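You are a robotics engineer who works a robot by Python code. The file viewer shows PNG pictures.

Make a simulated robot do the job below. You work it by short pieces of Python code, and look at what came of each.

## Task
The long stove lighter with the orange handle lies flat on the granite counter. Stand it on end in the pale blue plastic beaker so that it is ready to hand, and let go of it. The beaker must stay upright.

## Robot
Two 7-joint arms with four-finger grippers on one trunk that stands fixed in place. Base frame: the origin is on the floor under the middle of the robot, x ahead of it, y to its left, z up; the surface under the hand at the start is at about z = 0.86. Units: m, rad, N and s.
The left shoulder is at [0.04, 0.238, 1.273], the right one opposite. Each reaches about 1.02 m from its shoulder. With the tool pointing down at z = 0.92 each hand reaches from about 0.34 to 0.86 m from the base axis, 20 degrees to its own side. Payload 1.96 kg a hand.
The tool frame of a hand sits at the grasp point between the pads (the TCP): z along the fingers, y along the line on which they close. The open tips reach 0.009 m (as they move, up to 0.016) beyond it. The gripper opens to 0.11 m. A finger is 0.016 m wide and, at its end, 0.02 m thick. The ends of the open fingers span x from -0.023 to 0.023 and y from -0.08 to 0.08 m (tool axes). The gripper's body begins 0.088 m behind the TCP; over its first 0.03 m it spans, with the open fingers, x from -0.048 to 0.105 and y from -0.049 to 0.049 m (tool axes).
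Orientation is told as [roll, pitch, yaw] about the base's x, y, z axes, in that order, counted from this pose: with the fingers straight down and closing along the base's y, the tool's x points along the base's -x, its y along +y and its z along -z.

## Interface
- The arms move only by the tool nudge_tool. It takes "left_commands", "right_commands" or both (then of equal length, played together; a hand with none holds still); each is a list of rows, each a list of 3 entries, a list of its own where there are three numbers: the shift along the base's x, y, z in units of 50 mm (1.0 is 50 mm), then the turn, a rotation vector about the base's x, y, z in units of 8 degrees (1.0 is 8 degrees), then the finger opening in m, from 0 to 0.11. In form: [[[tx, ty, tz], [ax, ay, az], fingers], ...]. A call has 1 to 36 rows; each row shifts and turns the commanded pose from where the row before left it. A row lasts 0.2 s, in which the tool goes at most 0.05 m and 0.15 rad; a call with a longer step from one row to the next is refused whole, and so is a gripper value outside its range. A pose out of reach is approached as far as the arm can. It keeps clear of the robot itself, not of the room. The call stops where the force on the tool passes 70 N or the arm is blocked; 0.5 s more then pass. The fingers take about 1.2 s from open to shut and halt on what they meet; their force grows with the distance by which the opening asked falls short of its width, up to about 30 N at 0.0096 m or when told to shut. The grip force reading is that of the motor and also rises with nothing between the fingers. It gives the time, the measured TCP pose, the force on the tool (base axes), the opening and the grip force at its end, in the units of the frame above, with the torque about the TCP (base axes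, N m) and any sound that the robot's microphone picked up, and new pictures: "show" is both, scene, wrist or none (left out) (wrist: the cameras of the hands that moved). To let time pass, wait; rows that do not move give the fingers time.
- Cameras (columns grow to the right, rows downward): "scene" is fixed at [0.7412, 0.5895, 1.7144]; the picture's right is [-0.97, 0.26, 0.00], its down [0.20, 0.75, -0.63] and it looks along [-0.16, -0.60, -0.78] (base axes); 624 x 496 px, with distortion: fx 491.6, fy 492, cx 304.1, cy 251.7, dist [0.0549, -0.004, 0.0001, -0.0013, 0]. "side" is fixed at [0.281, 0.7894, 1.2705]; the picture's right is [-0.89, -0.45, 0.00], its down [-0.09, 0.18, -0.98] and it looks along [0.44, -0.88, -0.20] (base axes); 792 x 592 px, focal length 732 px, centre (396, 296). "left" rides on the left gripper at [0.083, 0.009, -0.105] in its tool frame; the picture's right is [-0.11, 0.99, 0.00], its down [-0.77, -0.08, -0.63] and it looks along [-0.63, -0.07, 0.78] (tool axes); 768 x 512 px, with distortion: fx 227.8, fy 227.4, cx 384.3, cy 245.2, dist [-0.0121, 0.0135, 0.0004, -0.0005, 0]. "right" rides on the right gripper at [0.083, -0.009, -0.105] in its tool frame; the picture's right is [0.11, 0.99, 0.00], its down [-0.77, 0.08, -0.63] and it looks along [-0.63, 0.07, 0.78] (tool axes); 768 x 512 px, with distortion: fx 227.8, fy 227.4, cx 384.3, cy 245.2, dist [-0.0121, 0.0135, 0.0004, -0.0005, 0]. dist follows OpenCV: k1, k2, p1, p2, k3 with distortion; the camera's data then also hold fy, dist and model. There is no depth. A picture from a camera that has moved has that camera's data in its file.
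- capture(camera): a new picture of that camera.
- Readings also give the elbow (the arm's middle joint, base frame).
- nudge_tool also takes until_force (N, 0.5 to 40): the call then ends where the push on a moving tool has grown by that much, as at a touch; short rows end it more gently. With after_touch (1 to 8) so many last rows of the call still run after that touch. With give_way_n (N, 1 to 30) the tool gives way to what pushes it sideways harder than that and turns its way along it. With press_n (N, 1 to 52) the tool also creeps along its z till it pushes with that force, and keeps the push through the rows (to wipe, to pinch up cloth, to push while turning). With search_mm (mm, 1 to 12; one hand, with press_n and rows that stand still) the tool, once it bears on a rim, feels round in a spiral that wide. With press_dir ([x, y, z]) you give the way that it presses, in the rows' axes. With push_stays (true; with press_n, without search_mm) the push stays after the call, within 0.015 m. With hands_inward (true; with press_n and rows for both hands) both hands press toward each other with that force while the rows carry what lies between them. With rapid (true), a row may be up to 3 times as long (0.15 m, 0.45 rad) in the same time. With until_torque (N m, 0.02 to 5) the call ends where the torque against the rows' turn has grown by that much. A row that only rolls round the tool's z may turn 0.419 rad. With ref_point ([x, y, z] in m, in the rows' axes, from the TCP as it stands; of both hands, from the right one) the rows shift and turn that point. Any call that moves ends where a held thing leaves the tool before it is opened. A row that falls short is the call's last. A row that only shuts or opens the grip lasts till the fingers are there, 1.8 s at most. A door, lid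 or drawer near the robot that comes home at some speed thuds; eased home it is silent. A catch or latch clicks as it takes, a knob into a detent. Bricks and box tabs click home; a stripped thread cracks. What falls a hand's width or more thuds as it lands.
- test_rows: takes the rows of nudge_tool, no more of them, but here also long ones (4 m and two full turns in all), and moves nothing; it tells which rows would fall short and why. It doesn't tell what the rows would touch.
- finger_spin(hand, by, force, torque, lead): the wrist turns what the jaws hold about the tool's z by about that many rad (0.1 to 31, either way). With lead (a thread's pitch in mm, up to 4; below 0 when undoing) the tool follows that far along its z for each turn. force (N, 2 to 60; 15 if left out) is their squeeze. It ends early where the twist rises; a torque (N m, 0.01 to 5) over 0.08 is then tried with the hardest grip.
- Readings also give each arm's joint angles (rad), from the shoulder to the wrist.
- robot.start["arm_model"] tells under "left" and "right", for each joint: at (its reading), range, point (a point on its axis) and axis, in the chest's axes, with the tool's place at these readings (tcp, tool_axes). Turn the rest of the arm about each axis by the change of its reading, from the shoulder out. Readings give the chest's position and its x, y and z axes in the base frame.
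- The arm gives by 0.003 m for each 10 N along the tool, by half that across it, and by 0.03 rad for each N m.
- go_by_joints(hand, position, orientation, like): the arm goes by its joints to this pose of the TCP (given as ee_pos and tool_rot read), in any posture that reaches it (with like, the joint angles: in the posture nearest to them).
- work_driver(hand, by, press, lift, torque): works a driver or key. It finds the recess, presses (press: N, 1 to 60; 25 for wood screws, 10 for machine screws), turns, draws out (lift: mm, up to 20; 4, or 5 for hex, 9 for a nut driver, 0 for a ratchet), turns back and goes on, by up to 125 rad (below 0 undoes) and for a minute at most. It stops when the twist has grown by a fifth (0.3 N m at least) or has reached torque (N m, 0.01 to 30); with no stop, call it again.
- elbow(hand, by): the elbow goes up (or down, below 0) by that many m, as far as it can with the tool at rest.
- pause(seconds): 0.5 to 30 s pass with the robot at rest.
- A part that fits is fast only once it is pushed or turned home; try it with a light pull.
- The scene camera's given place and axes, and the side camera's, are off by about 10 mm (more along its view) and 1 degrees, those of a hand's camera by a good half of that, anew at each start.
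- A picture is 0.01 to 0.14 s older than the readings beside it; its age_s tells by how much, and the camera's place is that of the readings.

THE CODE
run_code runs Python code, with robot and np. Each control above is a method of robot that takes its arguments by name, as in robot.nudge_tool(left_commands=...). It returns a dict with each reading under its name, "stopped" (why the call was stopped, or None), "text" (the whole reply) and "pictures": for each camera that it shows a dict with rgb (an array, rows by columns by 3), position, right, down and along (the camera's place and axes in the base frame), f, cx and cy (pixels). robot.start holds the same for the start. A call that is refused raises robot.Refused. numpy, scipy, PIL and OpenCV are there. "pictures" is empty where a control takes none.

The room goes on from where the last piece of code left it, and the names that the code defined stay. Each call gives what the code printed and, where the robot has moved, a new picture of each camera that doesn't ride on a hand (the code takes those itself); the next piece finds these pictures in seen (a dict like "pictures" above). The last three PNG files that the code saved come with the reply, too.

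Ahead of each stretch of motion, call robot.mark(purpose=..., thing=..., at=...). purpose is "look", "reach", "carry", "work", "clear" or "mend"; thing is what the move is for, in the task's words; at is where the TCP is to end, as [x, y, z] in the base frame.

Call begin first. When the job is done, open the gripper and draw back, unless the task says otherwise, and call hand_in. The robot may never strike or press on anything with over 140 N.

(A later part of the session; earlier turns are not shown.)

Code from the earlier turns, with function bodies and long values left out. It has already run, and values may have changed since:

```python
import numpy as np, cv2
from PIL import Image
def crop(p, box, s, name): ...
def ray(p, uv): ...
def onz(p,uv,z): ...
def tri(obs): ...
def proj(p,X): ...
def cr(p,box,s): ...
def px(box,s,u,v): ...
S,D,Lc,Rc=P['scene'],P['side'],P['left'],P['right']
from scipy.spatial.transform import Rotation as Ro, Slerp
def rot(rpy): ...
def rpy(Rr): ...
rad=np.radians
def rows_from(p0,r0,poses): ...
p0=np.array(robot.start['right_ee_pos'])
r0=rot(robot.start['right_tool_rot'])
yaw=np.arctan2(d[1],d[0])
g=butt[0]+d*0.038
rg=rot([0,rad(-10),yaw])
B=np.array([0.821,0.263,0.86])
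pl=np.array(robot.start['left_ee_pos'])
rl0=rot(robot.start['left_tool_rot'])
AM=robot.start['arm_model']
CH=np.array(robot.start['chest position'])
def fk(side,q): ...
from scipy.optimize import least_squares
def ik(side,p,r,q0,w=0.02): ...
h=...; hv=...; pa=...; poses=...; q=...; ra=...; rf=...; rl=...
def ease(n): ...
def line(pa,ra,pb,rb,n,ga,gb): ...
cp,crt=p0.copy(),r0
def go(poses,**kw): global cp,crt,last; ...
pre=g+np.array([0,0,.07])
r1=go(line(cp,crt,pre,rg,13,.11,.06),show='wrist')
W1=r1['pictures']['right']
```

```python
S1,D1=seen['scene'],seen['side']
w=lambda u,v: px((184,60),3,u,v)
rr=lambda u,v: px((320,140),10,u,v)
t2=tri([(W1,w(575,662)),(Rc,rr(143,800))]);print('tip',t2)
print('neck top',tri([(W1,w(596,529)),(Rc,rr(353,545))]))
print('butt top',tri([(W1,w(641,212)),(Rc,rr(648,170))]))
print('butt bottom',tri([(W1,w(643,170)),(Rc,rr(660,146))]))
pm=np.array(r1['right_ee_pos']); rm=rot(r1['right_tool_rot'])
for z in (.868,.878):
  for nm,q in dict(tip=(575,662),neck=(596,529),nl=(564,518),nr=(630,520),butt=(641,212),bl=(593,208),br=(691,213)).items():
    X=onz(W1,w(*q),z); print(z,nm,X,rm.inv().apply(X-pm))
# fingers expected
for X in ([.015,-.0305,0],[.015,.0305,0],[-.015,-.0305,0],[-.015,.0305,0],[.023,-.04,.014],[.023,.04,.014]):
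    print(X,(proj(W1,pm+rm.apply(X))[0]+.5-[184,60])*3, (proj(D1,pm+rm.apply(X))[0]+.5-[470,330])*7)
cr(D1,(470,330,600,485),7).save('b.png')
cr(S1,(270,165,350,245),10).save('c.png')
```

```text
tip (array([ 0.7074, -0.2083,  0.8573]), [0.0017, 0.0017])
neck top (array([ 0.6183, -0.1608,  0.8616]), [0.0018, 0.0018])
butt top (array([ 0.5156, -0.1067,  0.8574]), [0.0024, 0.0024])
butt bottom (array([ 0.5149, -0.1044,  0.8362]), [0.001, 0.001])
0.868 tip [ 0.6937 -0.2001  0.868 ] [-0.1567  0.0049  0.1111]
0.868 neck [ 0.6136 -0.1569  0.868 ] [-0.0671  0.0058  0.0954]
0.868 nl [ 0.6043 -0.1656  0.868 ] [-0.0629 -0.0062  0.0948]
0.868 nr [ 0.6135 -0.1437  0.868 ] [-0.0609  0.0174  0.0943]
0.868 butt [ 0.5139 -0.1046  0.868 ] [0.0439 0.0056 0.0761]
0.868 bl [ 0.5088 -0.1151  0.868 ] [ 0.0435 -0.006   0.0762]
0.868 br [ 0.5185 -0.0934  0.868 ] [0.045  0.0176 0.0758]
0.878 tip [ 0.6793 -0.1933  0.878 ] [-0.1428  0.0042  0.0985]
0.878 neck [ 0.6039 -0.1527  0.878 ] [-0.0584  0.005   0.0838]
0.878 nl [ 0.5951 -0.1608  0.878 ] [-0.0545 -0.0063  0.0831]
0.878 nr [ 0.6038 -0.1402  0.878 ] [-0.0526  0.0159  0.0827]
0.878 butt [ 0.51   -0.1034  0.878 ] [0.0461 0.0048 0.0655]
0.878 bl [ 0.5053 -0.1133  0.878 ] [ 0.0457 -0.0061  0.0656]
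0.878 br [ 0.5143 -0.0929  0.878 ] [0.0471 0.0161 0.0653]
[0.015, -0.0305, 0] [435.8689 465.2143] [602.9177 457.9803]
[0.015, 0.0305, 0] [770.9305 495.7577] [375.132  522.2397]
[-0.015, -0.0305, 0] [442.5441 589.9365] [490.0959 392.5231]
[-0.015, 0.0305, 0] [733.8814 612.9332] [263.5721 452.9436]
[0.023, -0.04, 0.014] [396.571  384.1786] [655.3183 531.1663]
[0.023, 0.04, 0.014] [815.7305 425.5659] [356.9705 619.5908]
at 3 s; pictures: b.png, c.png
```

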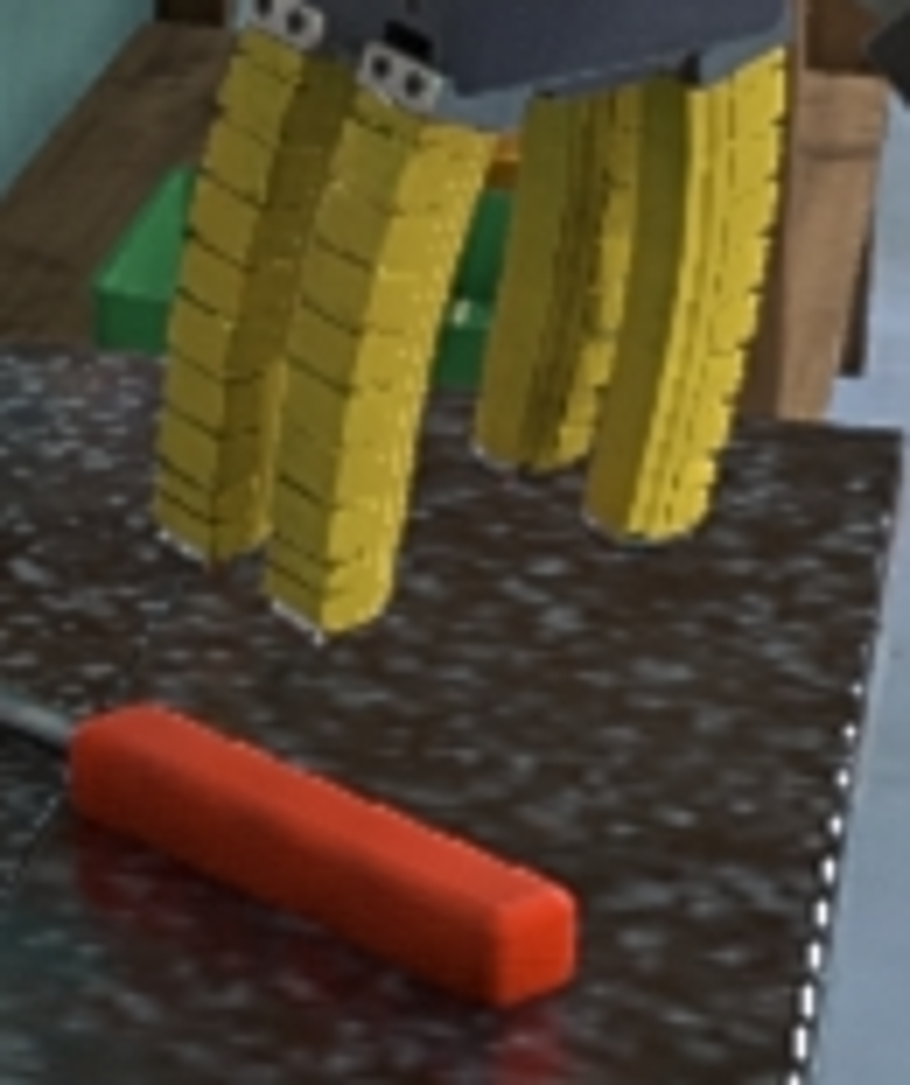

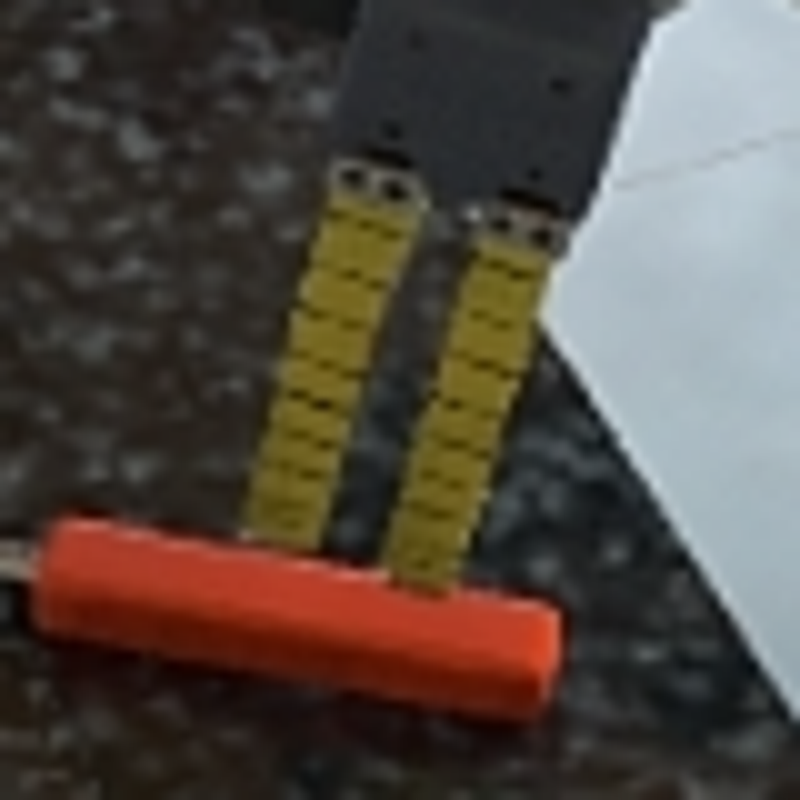

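```python
cr(S,(470,125,550,235),9).save('a.png')
cr(D,(540,0,680,185),6).save('b.png')
cr(S,(340,0,430,90),9).save('c.png')
```

```text
at 3 s; pictures: a.png, b.png, c.png
```

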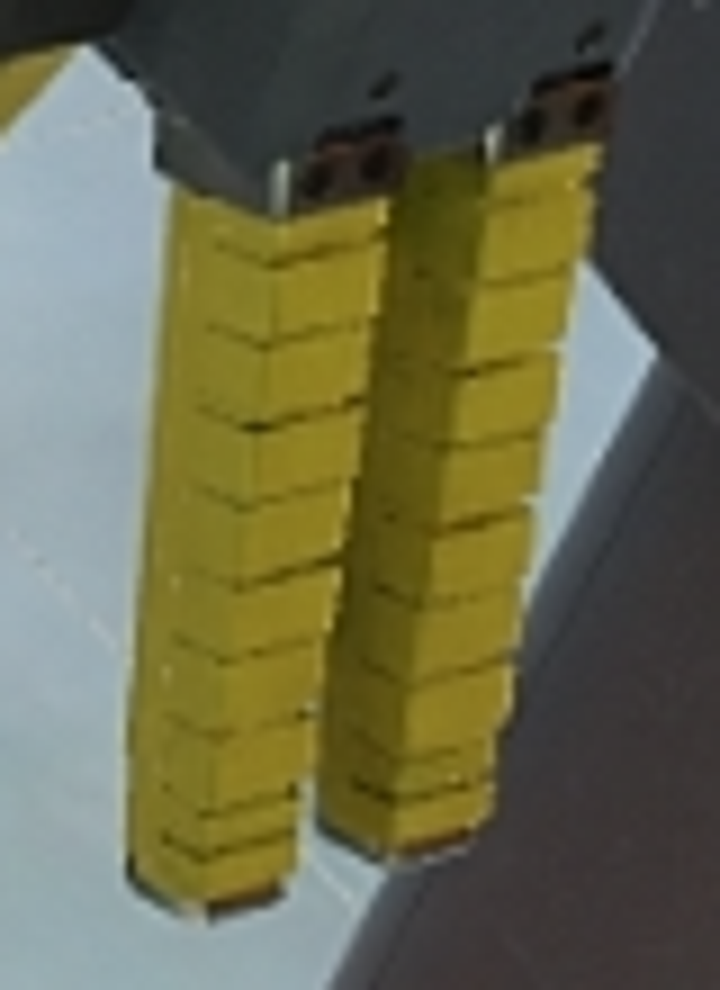

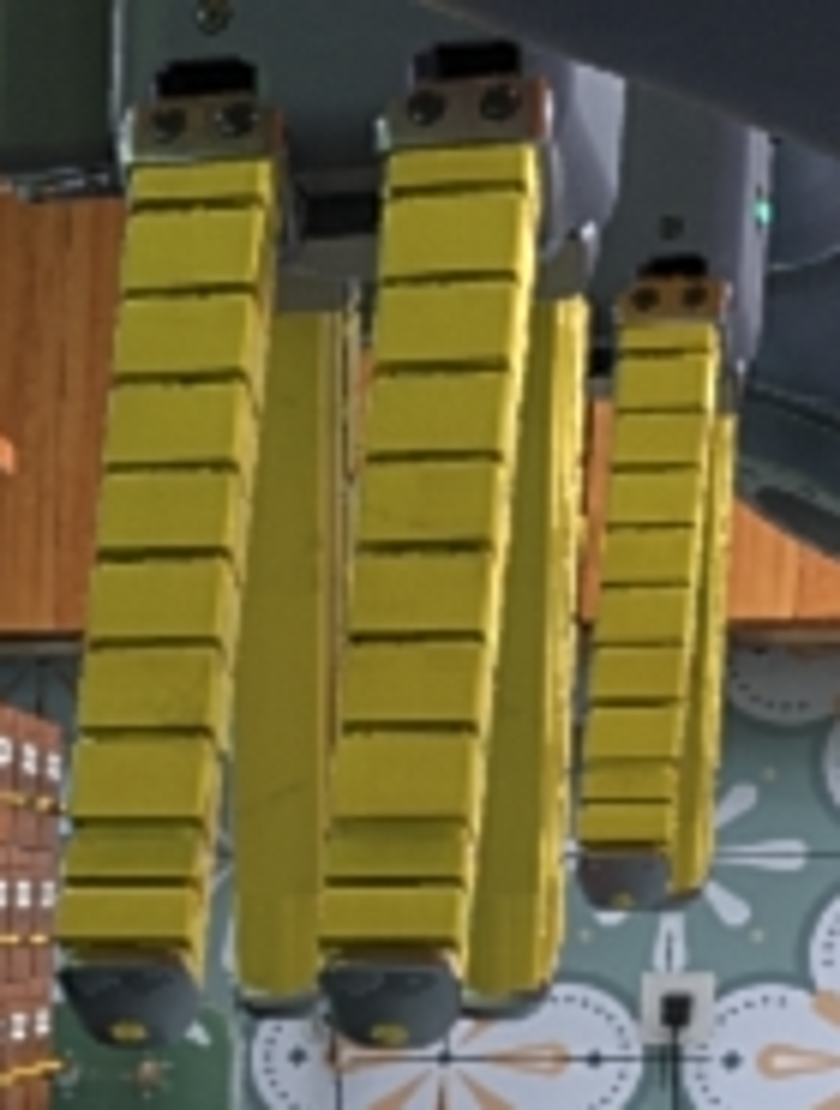

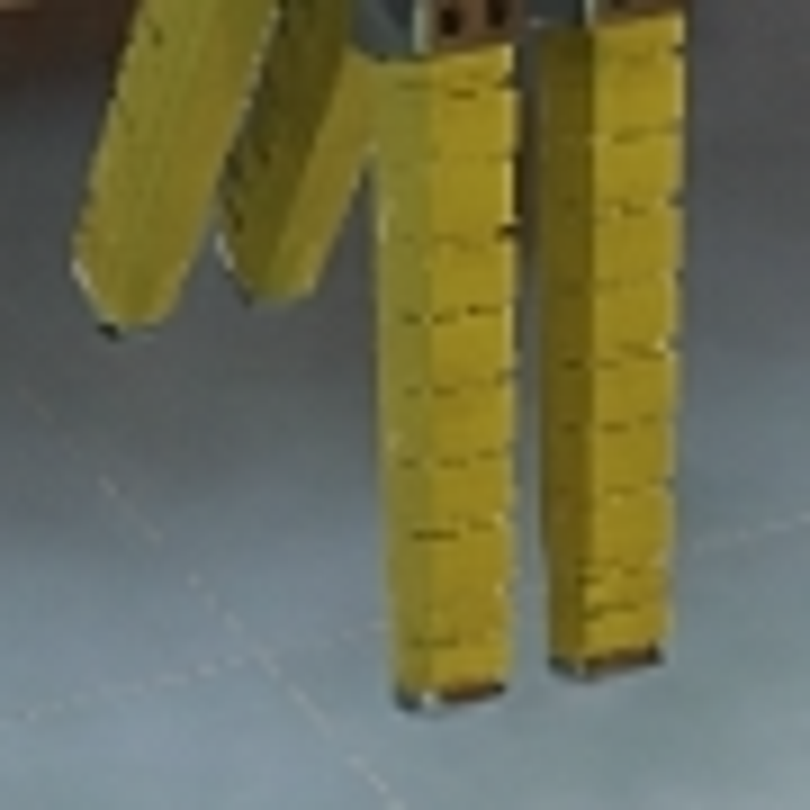

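```python
def corr(p,e):
    Rm=np.array([p['right'],p['down'],p['along']]).T
    U,_,Vt=np.linalg.svd(Rm); Rm=U@Vt
    Rn=Rm@Ro.from_rotvec(e[3:]).as_matrix()
    q=dict(p); q['position']=p['position']+Rm@e[:3]; q['right'],q['down'],q['along']=Rn.T
    return q
def hullpts(p,box):
    im=np.asarray(cr(p,box,6)).astype(float); v=im[...,0]-(im[...,1]+im[...,2])/2
    m=(v>62).astype(np.uint8)
    c=max(cv2.findContours(m,cv2.RETR_EXTERNAL,cv2.CHAIN_APPROX_NONE)[0],key=len)[:,0]
    return (c+.5)/6-.5+np.array(box[:2])
HP=[('scene',S,hullpts(S,(260,205,340,250))),('side',D,hullpts(D,(470,420,565,480))),('right',Rc,hullpts(Rc,(340,140,400,210))),('right',W1,hullpts(W1,(360,105,425,245)))]
ang=np.linspace(0,2*np.pi,24,endpoint=False)
def dirs(c):
    u=np.linalg.svd(c-c.mean(0),full_matrices=False)[2][0]; a=np.arctan2(u[1],u[0]); return np.c_[np.cos(ang+a),np.sin(ang+a)]
HD=[dirs(c) for _,_,c in HP]
sa=lambda u,v:px((470,125),9,u,v); db=lambda u,v:px((540,0),6,u,v); sc=lambda u,v:px((340,0),9,u,v)
d1=lambda u,v:px((470,330),7,u,v); s1=lambda u,v:px((270,165),10,u,v)
HL=(pl,rl0);HR=(p0,r0);H1=(pm,rm)
scr=[('scene',S,HL,i,sa(*q)) for i,q in enumerate([(316,182),(376,164),(531,127),(589,110)])]
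scr+=[('side',D,HL,i,db(*q)) for i,q in enumerate([(168,124),(237,120),(425,107),(500,102)])]
scr+=[('side',D,HR,2,db(646,298)),('side',D,HR,3,db(694,296)),('scene',S,HR,0,sc(450,20)),('scene',S,HR,1,sc(497,13))]
scr+=[('scene',S,H1,i,s1(*q)) for i,q in enumerate([(353,178),(397,189),(500,224),(545,236)])]
scr+=[('side',D,H1,i,d1(*q)) for i,q in enumerate([(264,5),(300,20),(382,70),(418,88)])]
# outer tip edge of yellow part: (cam,pic,pose,x,sign y,set,uv)
tp=[('side',D,HL,-.015,1,0,db(128,953)),('side',D,HL,.015,1,0,db(390,952)),('side',D,HR,.015,1,0,db(626,848)),
    ('scene',S,HL,-.015,1,0,sa(243,895)),('scene',S,HL,.015,1,0,sa(436,840)),('scene',S,HR,-.015,1,0,sc(465,685)),('scene',S,HR,.015,1,0,sc(622,652)),
    ('side',D,H1,.023,1,1,d1(322,632)),('side',D,H1,.007,1,1,d1(266,598)),('side',D,H1,-.007,1,1,d1(210,560)),('side',D,H1,-.023,1,1,d1(155,527)),('side',D,H1,.023,-1,1,d1(703,533)),
    ('scene',S,H1,-.015,1,1,s1(282,543)),('scene',S,H1,.015,1,1,s1(420,584)),('right',W1,H1,.023,1,1,w(849,421)),('right',W1,H1,.023,-1,1,w(343,371))]
sb=lambda u,v:px((155,355),8,u,v); dbk=lambda u,v:px((90,400),5,u-720,v); lb=lambda u,v:px((385,245),10,u,v)
circ=[('scene',S,1,[sb(*q) for q in [(86,350),(105,262),(160,180),(250,112),(360,86),(450,105),(530,170),(571,280),(548,385),(480,475),(390,530),(290,551),(190,525),(115,450)]]),
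      ('scene',S,0,[sb(*q) for q in [(310,697),(350,718),(405,725),(470,712),(530,670),(575,610)]]),
      ('side',D,1,[dbk(*q) for q in [(801,183),(830,140),(900,106),(1000,80),(1100,73),(1200,83),(1250,105),(1266,130),(1220,178),(1130,215),(1030,236),(930,238),(850,224)]]),
      ('side',D,0,[dbk(*q) for q in [(897,785),(940,816),(1020,830),(1100,821),(1180,795),(1235,760),(1252,730)]]),
      ('left',Lc,1,[lb(*q) for q in [(157,560),(180,612),(240,645),(320,656),(400,642),(470,603),(507,535),(480,478),(410,445),(330,440),(230,468)]]),
      ('left',Lc,0,[lb(*q) for q in [(185,165),(230,125),(295,108),(355,125),(388,160)]])]
free=[[('scene',S,(284,135)),('side',D,(599,392)),('left',Lc,(92,170)),('right',Rc,(213,122))]]
names=['scene','side','right','left']
x0=np.r_[np.zeros(24), .508,-.104,yaw,.855,.12,.025,.022,.22,.004, .015,.005,.05,-.09, .08,0,.05,.012, .821,.263,.135,.045,.036, .513,-.471]
th=np.linspace(0,2*np.pi,361)
def cdist(pp,obs):
    out=[];cen=pp.mean(0)
    a=pp[:-1];b=pp[1:]-a
    for o in obs:
        t=np.clip(((o-a)*b).sum(1)/(b*b).sum(1),0,1);n=a+b*t[:,None];dd=np.linalg.norm(n-o,axis=1);i=dd.argmin()
        out.append(dd[i]*np.sign(np.linalg.norm(o-cen)-np.linalg.norm(n[i]-cen)))
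    return np.array(out)
extra=[]
def res(x,parts=False):
    E={n:x[6*i:6*i+6] for i,n in enumerate(names)}; o={}
    sg=np.r_[[.007,.007,.014,.012,.012,.012]*2,[.004,.004,.005,.007,.007,.007]*2]
    o['prior']=np.r_[x[:24]/sg,(x[27]-.86)/.01,(x[32]-.004)/.001]
    bx,by,yw,zc,Lh,wd,hh,Lt,rr_=x[24:33]
    dd=np.array([np.cos(yw),np.sin(yw),0]);nn=np.array([-dd[1],dd[0],0]);b=np.array([bx,by,zc+hh/2])
    C=np.array([b+dd*a+nn*s*(wd/2-rr_)+[0,0,t*(hh/2-rr_)] for a in (rr_,Lh-rr_) for s in(-1,1) for t in(-1,1)])
    r=[]
    for (n,p,c),U in zip(HP,HD):
        q=corr(p,E[n]);pp=proj(q,C);rp=rr_*q['f']/((C-q['position'])@q['along'])
        r.append(((pp@U.T+rp[:,None]).max(0)-(c@U.T).max(0))/1.0)
    o['hull']=np.concatenate(r)
    o['tip']=np.concatenate([(proj(corr(p,E[n]),b+dd*Lt)[0]-uv)/.8 for n,p,uv in [('scene',S,px((220,190),8,97,192)),('side',D,px((425,400),7,105,120)),('right',Rc,rr(143,800)),('right',W1,w(575,661))]])
    xs=[-x[33]-x[34],-x[33]+x[34],x[33]-x[34],x[33]+x[34]]
    o['scr']=np.concatenate([(proj(corr(p,E[n]),H[0]+H[1].apply([xs[i],x[35],x[36]]))[0]-uv)/1.0 for n,p,H,i,uv in scr])
    o['tp']=np.concatenate([(proj(corr(p,E[n]),H[0]+H[1].apply([xx,s*x[37+2*k],x[38+2*k]]))[0]-uv)/1.2 for n,p,H,xx,s,k,uv in tp])
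    o['geo']=np.array([(x[37]-.08)/.002,(x[40]-.012)/.003,(x[35]-.048)/.004])
    r=[]
    for n,p,k,obs in circ:
        R_=x[44] if k else x[45]
        pp=proj(corr(p,E[n]),np.c_[x[41]+R_*np.cos(th),x[42]+R_*np.sin(th),np.full(361,zc+k*x[43])])
        r.append(cdist(pp,np.array(obs))/1.0)
    o['circ']=np.concatenate(r)
    o['cor']=np.concatenate([(proj(corr(p,E[n]),np.r_[x[46:48],zc])[0]-uv)/1.5 for n,p,uv in free[0]])
    for i,f in enumerate(extra): o['x%d'%i]=f(x,E)
    return o if parts else np.concatenate(list(o.values()))
def solve(x0):
    s=least_squares(res,x0,x_scale=.01); X=s.x; sd=np.sqrt(np.diag(np.linalg.inv(s.jac.T@s.jac)))
    print({k:round(float(np.sqrt((v**2).mean())),2) for k,v in res(X,True).items()})
    print(X[:24].reshape(4,6)); print('lighter',X[24:33],sd[24:33]); print('hand',X[33:41]); print('beaker',X[41:46],sd[41:46]); print(X[46:],sd[46:])
    return X
X=solve(x0)
```

```text
{'prior': 0.74, 'hull': 0.35, 'tip': 0.52, 'scr': 0.36, 'tp': 0.34, 'geo': 0.15, 'circ': 0.32, 'cor': 0.37}
[[-0.0033  0.0046  0.0025 -0.0069  0.0006 -0.0165]
 [ 0.0041  0.0002  0.009   0.0008 -0.0043 -0.0011]
 [-0.0005  0.0034 -0.0058 -0.006   0.0121  0.0032]
 [-0.0018  0.0008  0.009  -0.0025  0.0009  0.0025]]
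lighter [ 0.5081 -0.0994 -0.4821  0.8589  0.1198  0.0235  0.0188  0.2216  0.0048] [0.0008 0.0007 0.0047 0.0021 0.0012 0.0007 0.0011 0.0014 0.0008]
hand [ 0.0149  0.0042  0.0471 -0.0944  0.0797  0.0021  0.05    0.0123]
beaker [0.8213 0.264  0.1307 0.0448 0.0359] [0.0016 0.0014 0.0008 0.0003 0.0007]
[ 0.5178 -0.4636] [0.0019 0.0028]
at 3 s; pictures: none, as the robot has not moved
```

```python
yaw=X[26]; d=np.array([np.cos(yaw),np.sin(yaw),0]); zc=X[27]
g=np.r_[X[24:26],0]+d*0.040; g[2]=zc+0.0175
al=2; rg=rot([0,rad(-al),yaw]); B=np.r_[X[41:43],zc]; print(g)
for h in (52,60,67):
  for sgn in (1,-1):
    hv=np.array([np.cos(rad(h)),np.sin(rad(h)),0]); lv=sgn*np.array([-hv[1],hv[0],0])
    rf=rot([0,rad(90-al),rad(h-180)]); rl=Ro.from_rotvec(np.cross([0,0,1],lv)*rad(14))*rf
    poses=[(g,rg,.06),(g+[0,0,.1],rg,.02),(B+[0,0,.35],rf,.02),(B+lv*.02+[0,0,.19],rf,.02),(B+lv*.044+[0,0,.18],rl,.02),(B+lv*.044-hv*.1+[0,0,.22],rl,.06)]
    t=robot.test_rows(right_commands=rows_from(cp,crt,poses)); print(h,sgn,t['text'])
```

```text
[ 0.5435 -0.1179  0.8764]
52 1 every row is in reach
52 -1 every row is in reach
60 1 every row is in reach
60 -1 right hand would fall short: row 5 (row 5: the arm is stretched; short by 0.008 m and 0.052 rad; another posture of the arm reaches the last pose)
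67 1 every row is in reach
67 -1 right hand would fall short: row 4, 5 (row 4: the arm is stretched; short by 0.016 m and 0.0 rad; another posture of the arm reaches the last pose)
at 3 s; pictures: scene, side
```

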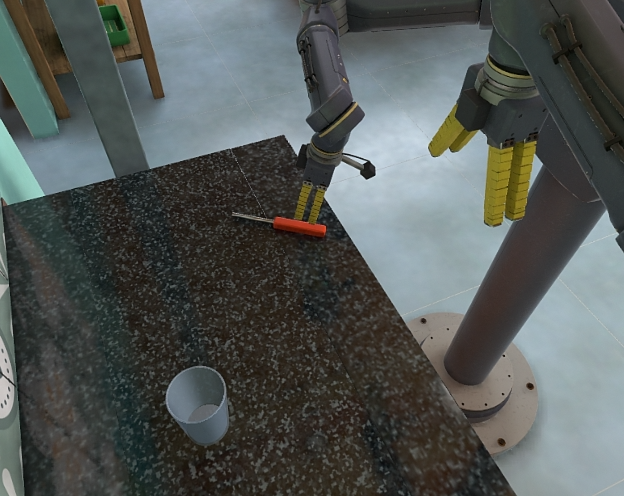

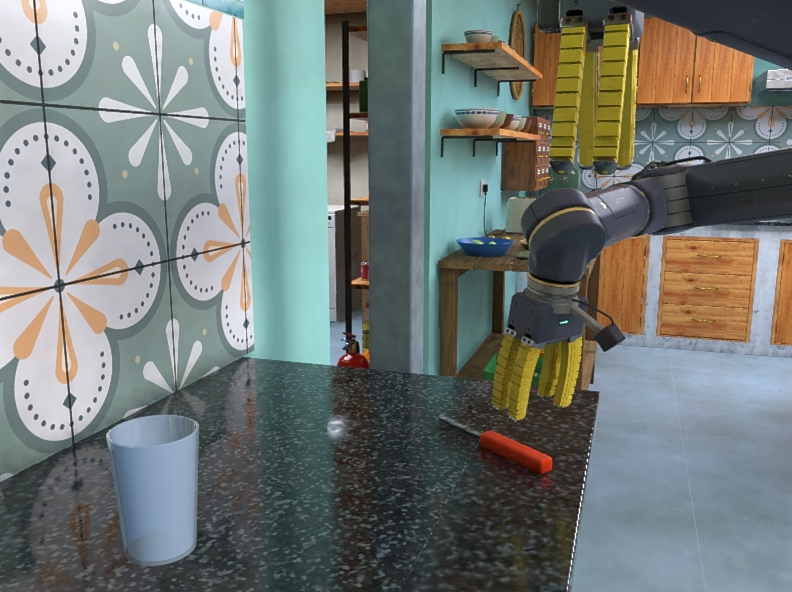

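```python
def sync():
    global cp,crt
    cp=np.array(last['right_ee_pos']); crt=rot(last['right_tool_rot'])
sync()
g[2]=0.876
robot.mark(purpose='reach',thing='stove lighter',at=g.tolist())
ps=[]; rv=(rg*crt.inv()).as_rotvec()
for s in ease(6):
    k=min(1,s/0.74)
    p=cp+(g-cp)*np.array([k,k,s]); ps.append((p,Ro.from_rotvec(rv*k)*crt,0.06-0.012*k))
ps+=[(g,rg,0.0)]
r2=go(ps,show='wrist')
W2=r2['pictures']['right']; cr(W2,(184,60,584,400),3).save('a.png')
D2=robot.capture(camera='side')['pictures']['side']; cr(D2,(430,380,590,490),6).save('b.png')
```

```text
time: 5.6
right_ee_pos: [0.5454, -0.1204, 0.8753]
right_tool_rot: [0.0, -0.038, -0.477]
right_wrist_force: [-0.2, -0.4, -0.9]
right_wrist_torque: [-0.01, -0.02, 0.0]
right_gripper_width: 0.0262
right_finger_force: 4.7
right_joint angles: [1.23, 0.538, -1.557, 1.824, -2.498, 1.81, -1.93]
right_elbow: [0.4143, -0.437, 1.1418]
right joints allow a turn about the tool's z of: [5.236, -1.396]
stopped in row 7 (right hand): the held thing left the tool; the commanded pose is now the measured one
at 6 s; pictures: scene, side, a.png, b.png
```

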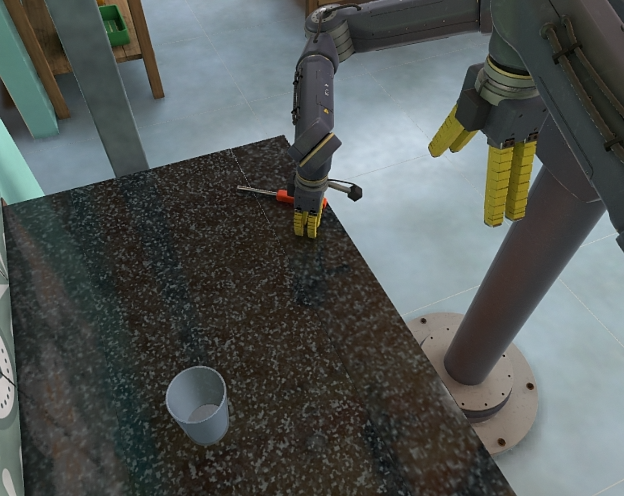

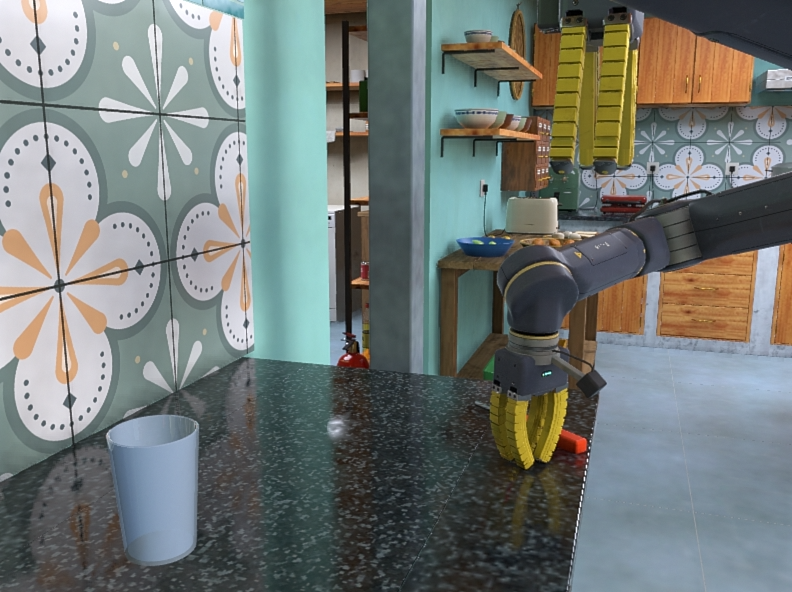

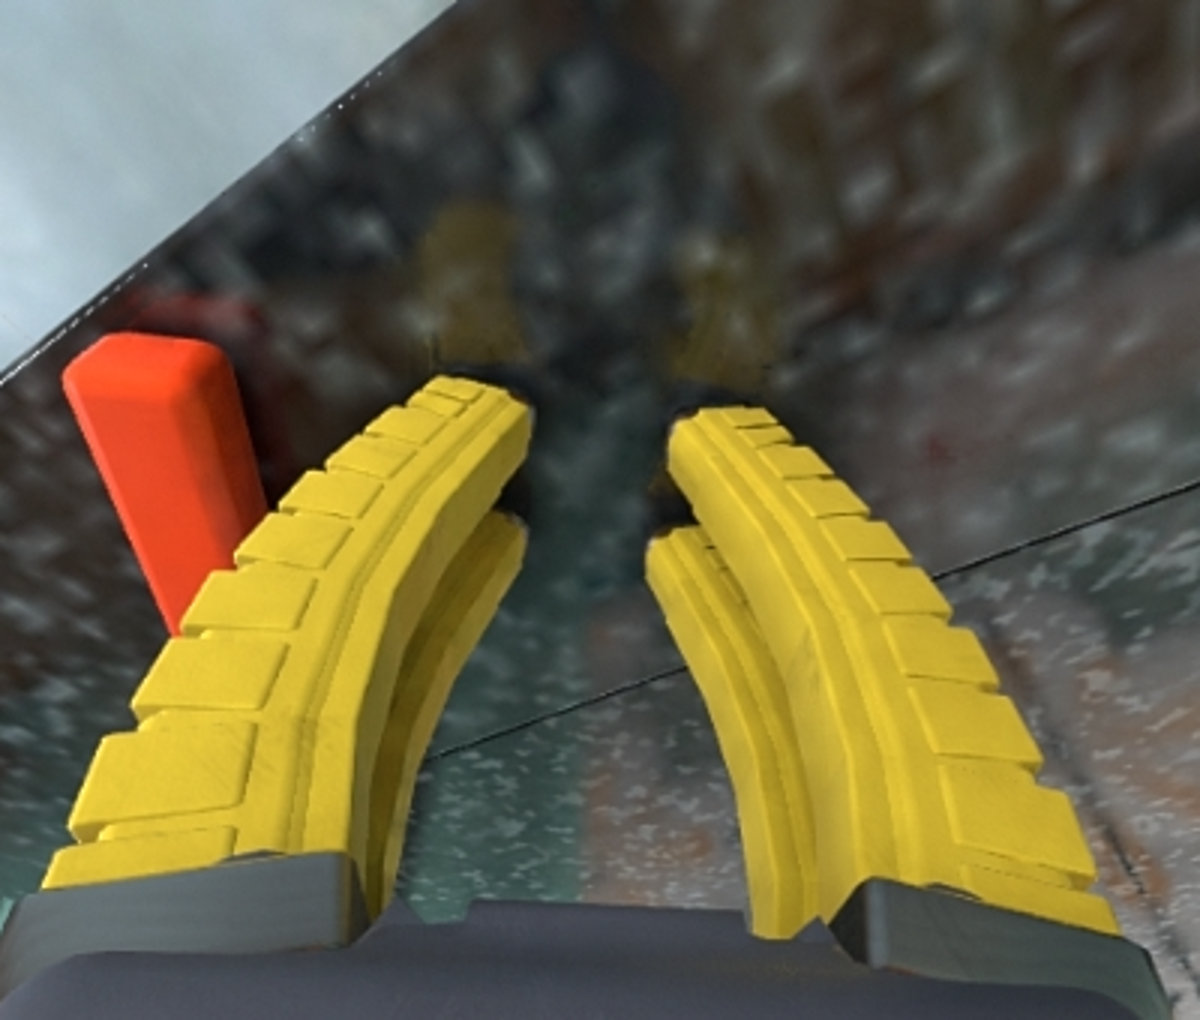

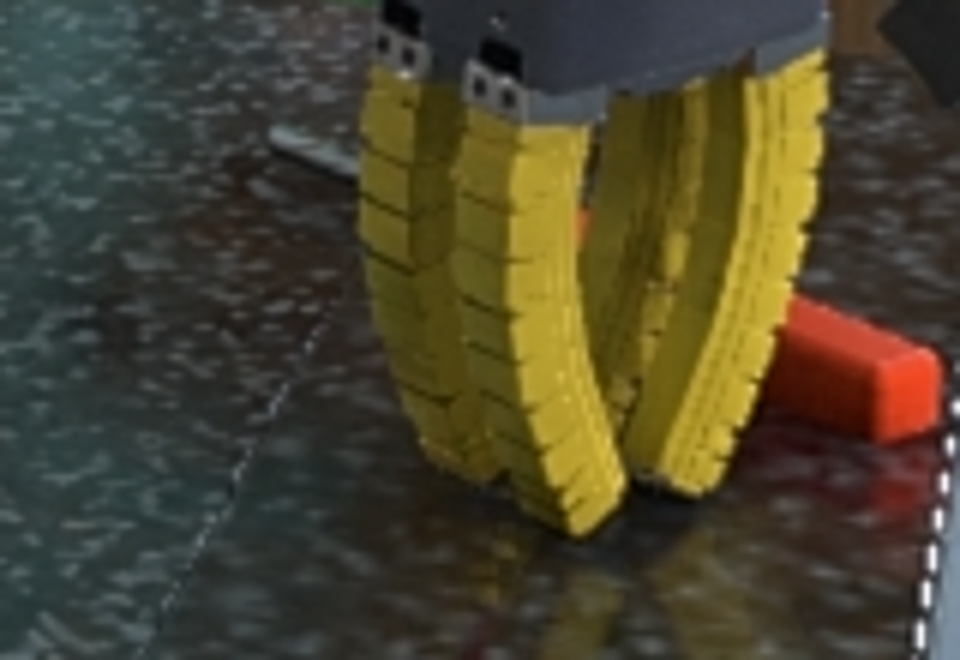

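```python
c={n:robot.capture(camera=n) for n in ('scene','side','right')}
print(c['right']['text'])
S3,D3,W3=[c[n]['pictures'][n] for n in ('scene','side','right')]
cr(S3,(225,165,345,250),8).save('a.png'); cr(D3,(460,385,600,480),7).save('b.png'); cr(W3,(184,60,584,400),3).save('c.png')
```

```text
taken
at 6 s; pictures: a.png, b.png, c.png
```

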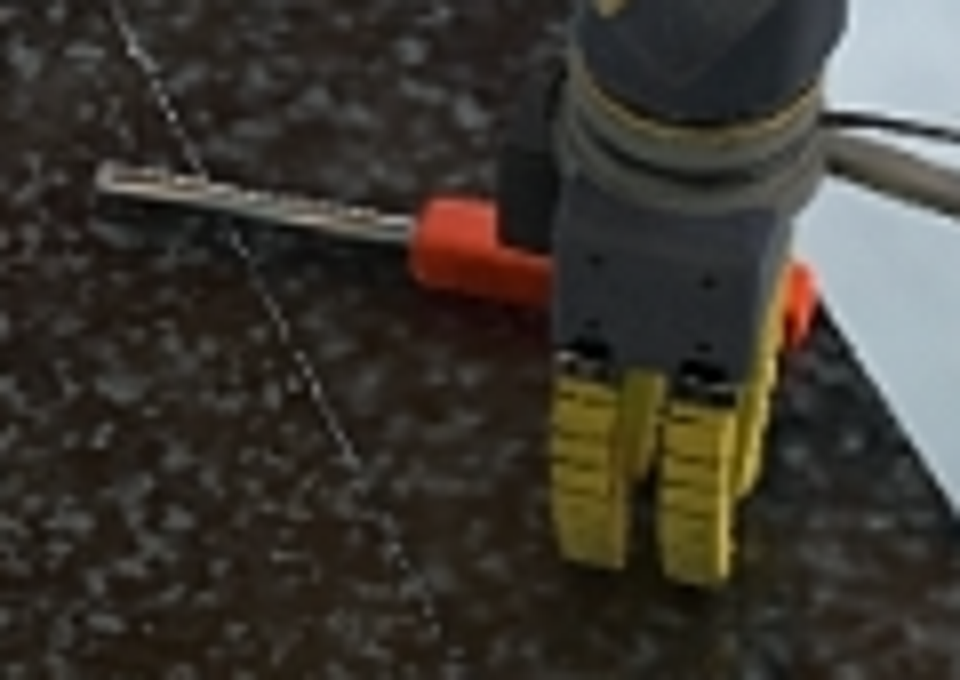

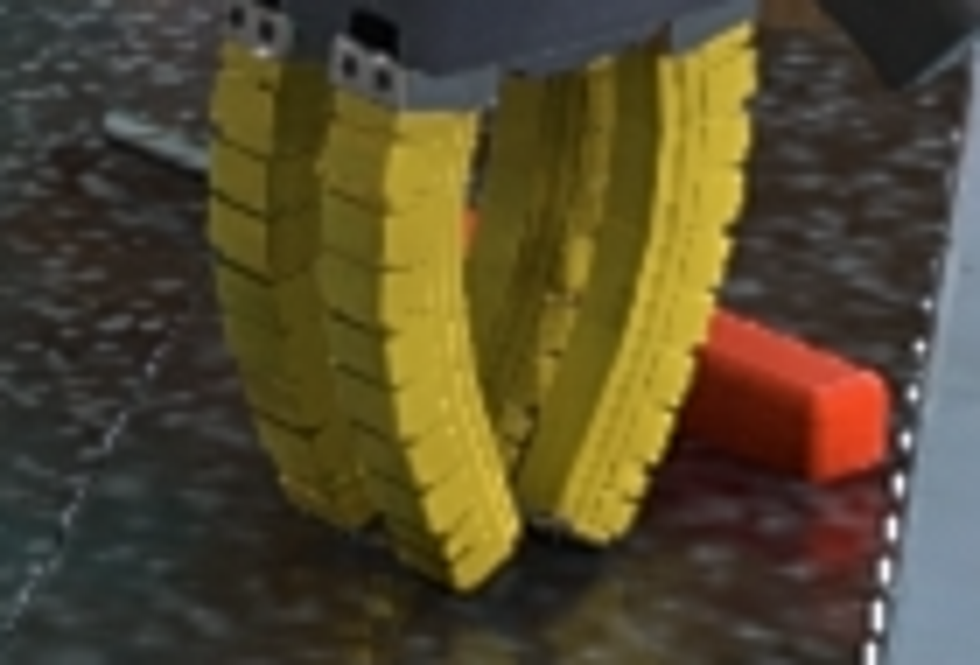

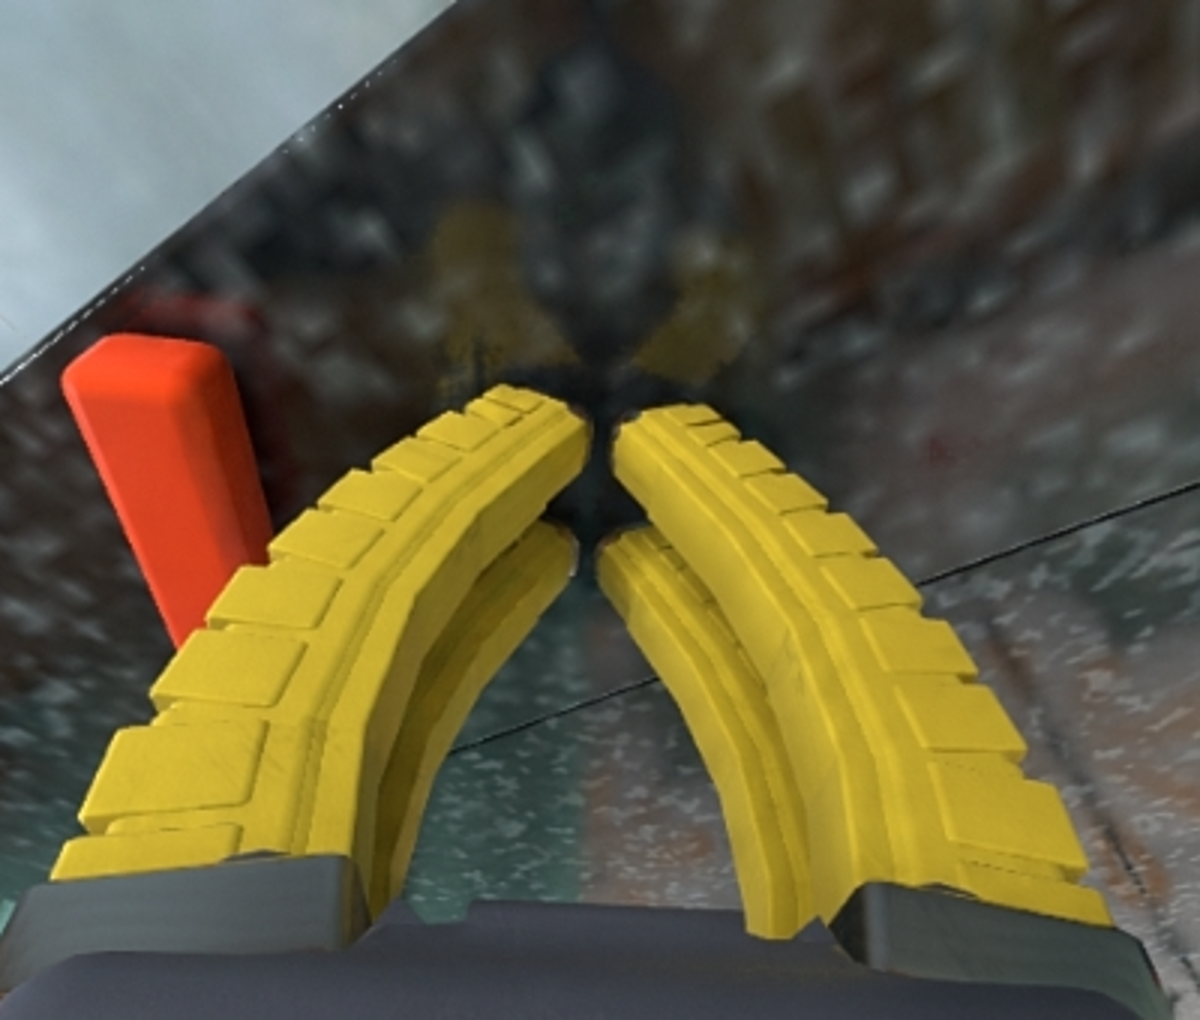

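```python
E={n:X[6*i:6*i+6] for i,n in enumerate(names)}
cS,cD,cW=corr(S3,E['scene']),corr(D3,E['side']),corr(W3,E['right'])
zm=zc+X[30]/2
s3=lambda u,v:px((225,165),8,u,v); d3=lambda u,v:px((460,385),7,u,v)
print('tip',onz(cS,s3(98,180),zm),onz(cD,d3(108,124),zm))
print('neck',onz(cS,s3(418,240),zm))
print('butt',onz(cD,d3(851,427),zm),onz(cW,w(146,366),zm),onz(cS,s3(810,308),zm))
def model(b,yw):
    dd=np.array([np.cos(yw),np.sin(yw),0]);nn=np.array([-dd[1],dd[0],0])
    return np.array([b+dd*a+nn*s*X[29]/2+[0,0,t*X[30]/2] for a in (0,X[28]) for s,t in((-1,-1),(1,-1),(1,1),(-1,1))]+[b+dd*X[28],b+dd*X[31]])
ED=[(0,1),(1,2),(2,3),(3,0),(4,5),(5,6),(6,7),(7,4),(0,4),(1,5),(2,6),(3,7),(8,9)]
def draw(p,box,s,M,name,polys=()):
    im=np.array(cr(p,box,s)); f=lambda M:((proj(p,M)+.5-box[:2])*s).round().astype(np.int32)
    if M is not None:
        q=f(M)
        for a,b in ED: cv2.line(im,tuple(map(int,q[a])),tuple(map(int,q[b])),(0,255,0),1)
    for pl_ in polys: cv2.polylines(im,[f(pl_)],False,(0,255,255),1)
    Image.fromarray(im).save(name)
tp_=onz(cS,s3(98,180),zm); b2=onz(cW,w(146,366),zm); yaw2=np.arctan2(*(tp_-b2)[[1,0]]); print(b2,yaw2,np.linalg.norm(tp_-b2))
M=model(b2,yaw2)
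draw(cS,(225,165,345,250),8,M,'a.png');draw(cD,(460,385,600,480),7,M,'b.png');draw(cW,(184,60,584,400),3,M,'c.png')
```

```text
tip [ 0.6781 -0.2854  0.8683] [ 0.6795 -0.2852  0.8683]
neck [ 0.5895 -0.2375  0.8683]
butt [ 0.485  -0.1853  0.8683] [ 0.4849 -0.1844  0.8683] [ 0.483  -0.1822  0.8683]
[ 0.4849 -0.1844  0.8683] -0.4819626166568508 0.21802886210483938
at 6 s; pictures: a.png, b.png, c.png
```

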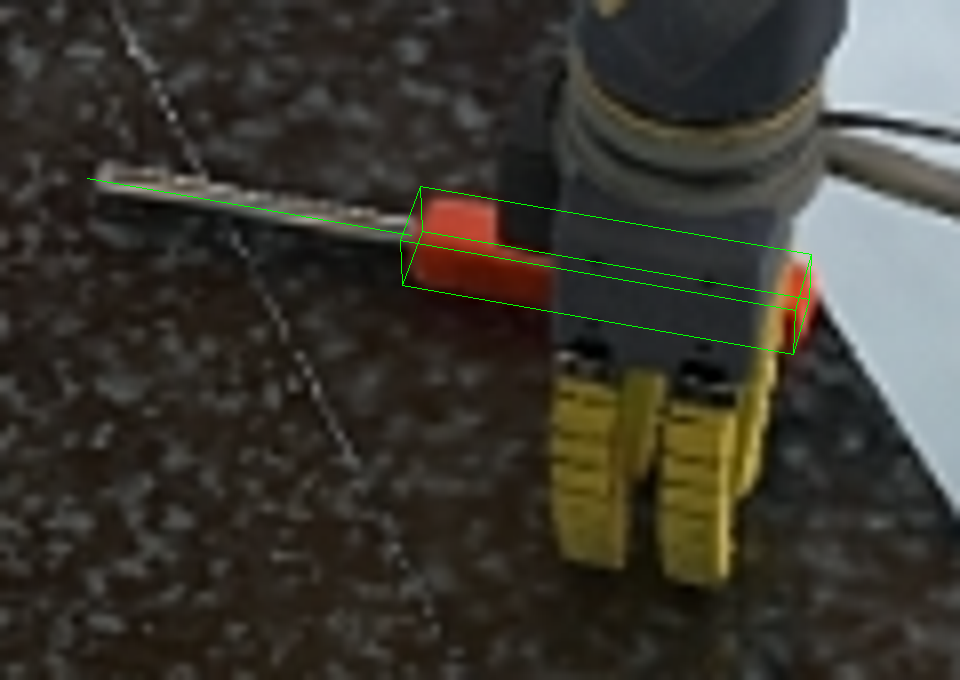

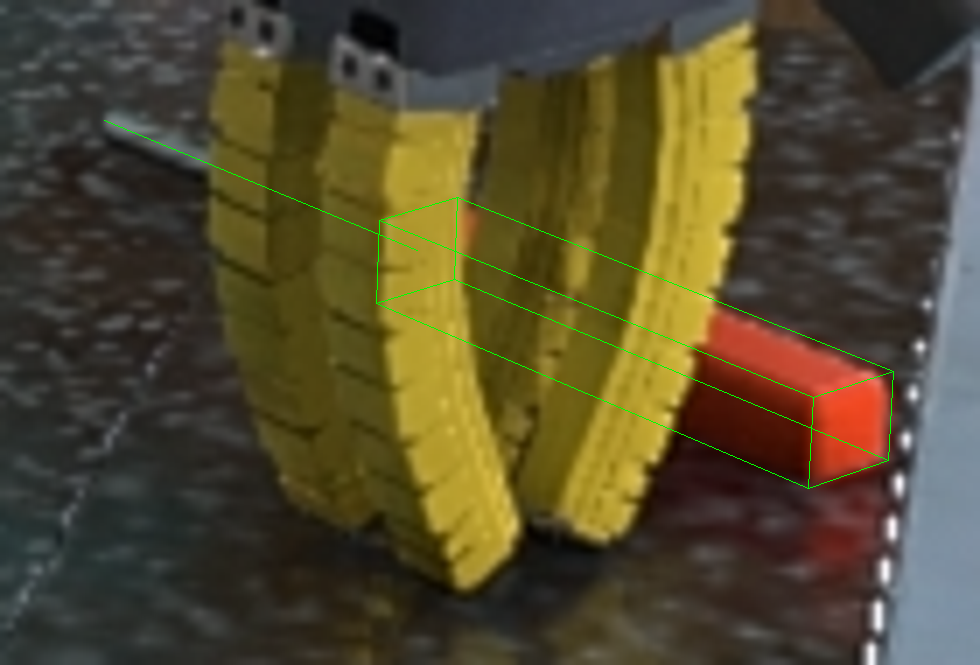

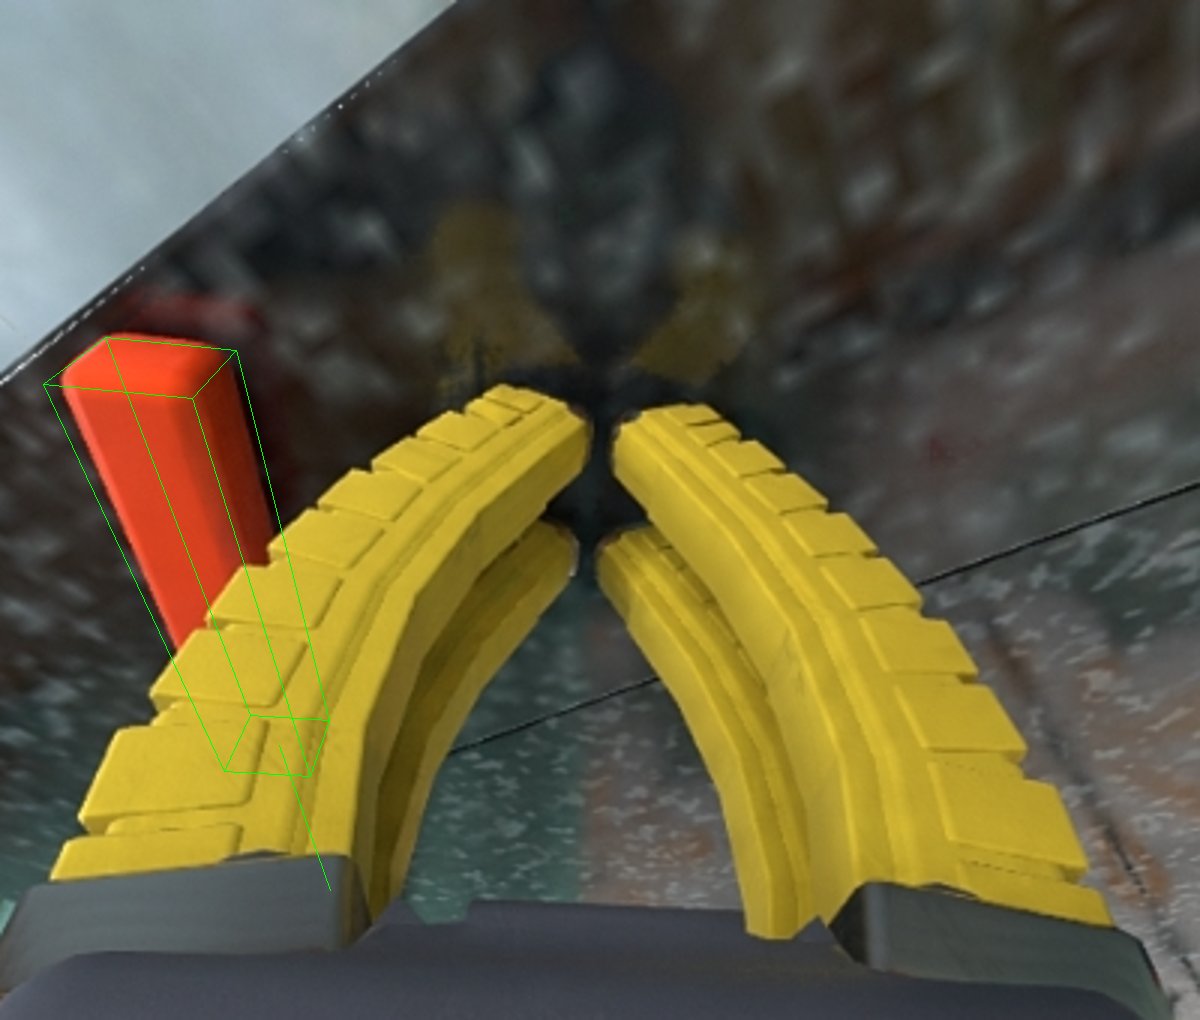

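```python
sync()
b2=np.array([0.4838,-0.1838,zm])
g=b2+d*0.042; g[2]=0.875
hov=g+[0,0,.04]
robot.mark(purpose='mend',thing='stove lighter',at=g.tolist())
def bez(Pts,s):
    Pts=[np.array(p,float) for p in Pts]
    while len(Pts)>1: Pts=[a+(b-a)*s for a,b in zip(Pts[:-1],Pts[1:])]
    return Pts[0]
rv=(rg*crt.inv()).as_rotvec()
ps=[(bez([cp,cp+[0,0,.06],hov+[0,0,.03],hov],s),Ro.from_rotvec(rv*s)*crt,0.06) for s in ease(8)]
r3=go(ps,show='wrist'); sync()
W4=corr(r3['pictures']['right'],E['right']); M=model(b2,yaw2)
draw(W4,(184,60,584,400),3,M,'a.png'); print(hov, crt.inv().apply(M[[8,9]]-cp))
```

```text
time: 7.6
right_ee_pos: [0.5205, -0.2034, 0.9143]
right_tool_rot: [0.0, -0.033, -0.479]
right_wrist_force: [-0.2, 0.1, -0.7]
right_wrist_torque: [-0.01, 0.01, -0.03]
right_gripper_width: 0.0607
right_finger_force: 3.0
right_joint angles: [1.274, 0.745, -1.536, 1.981, -2.443, 1.827, -1.995]
right_elbow: [0.3738, -0.5154, 1.171]
right joints allow a turn about the tool's z of: [5.236, -1.396]
[ 0.521  -0.2033  0.915 ] [[-0.0767  0.0001  0.0486]
 [-0.1784 -0.0002  0.0519]]
at 8 s; pictures: scene, side, a.png
```

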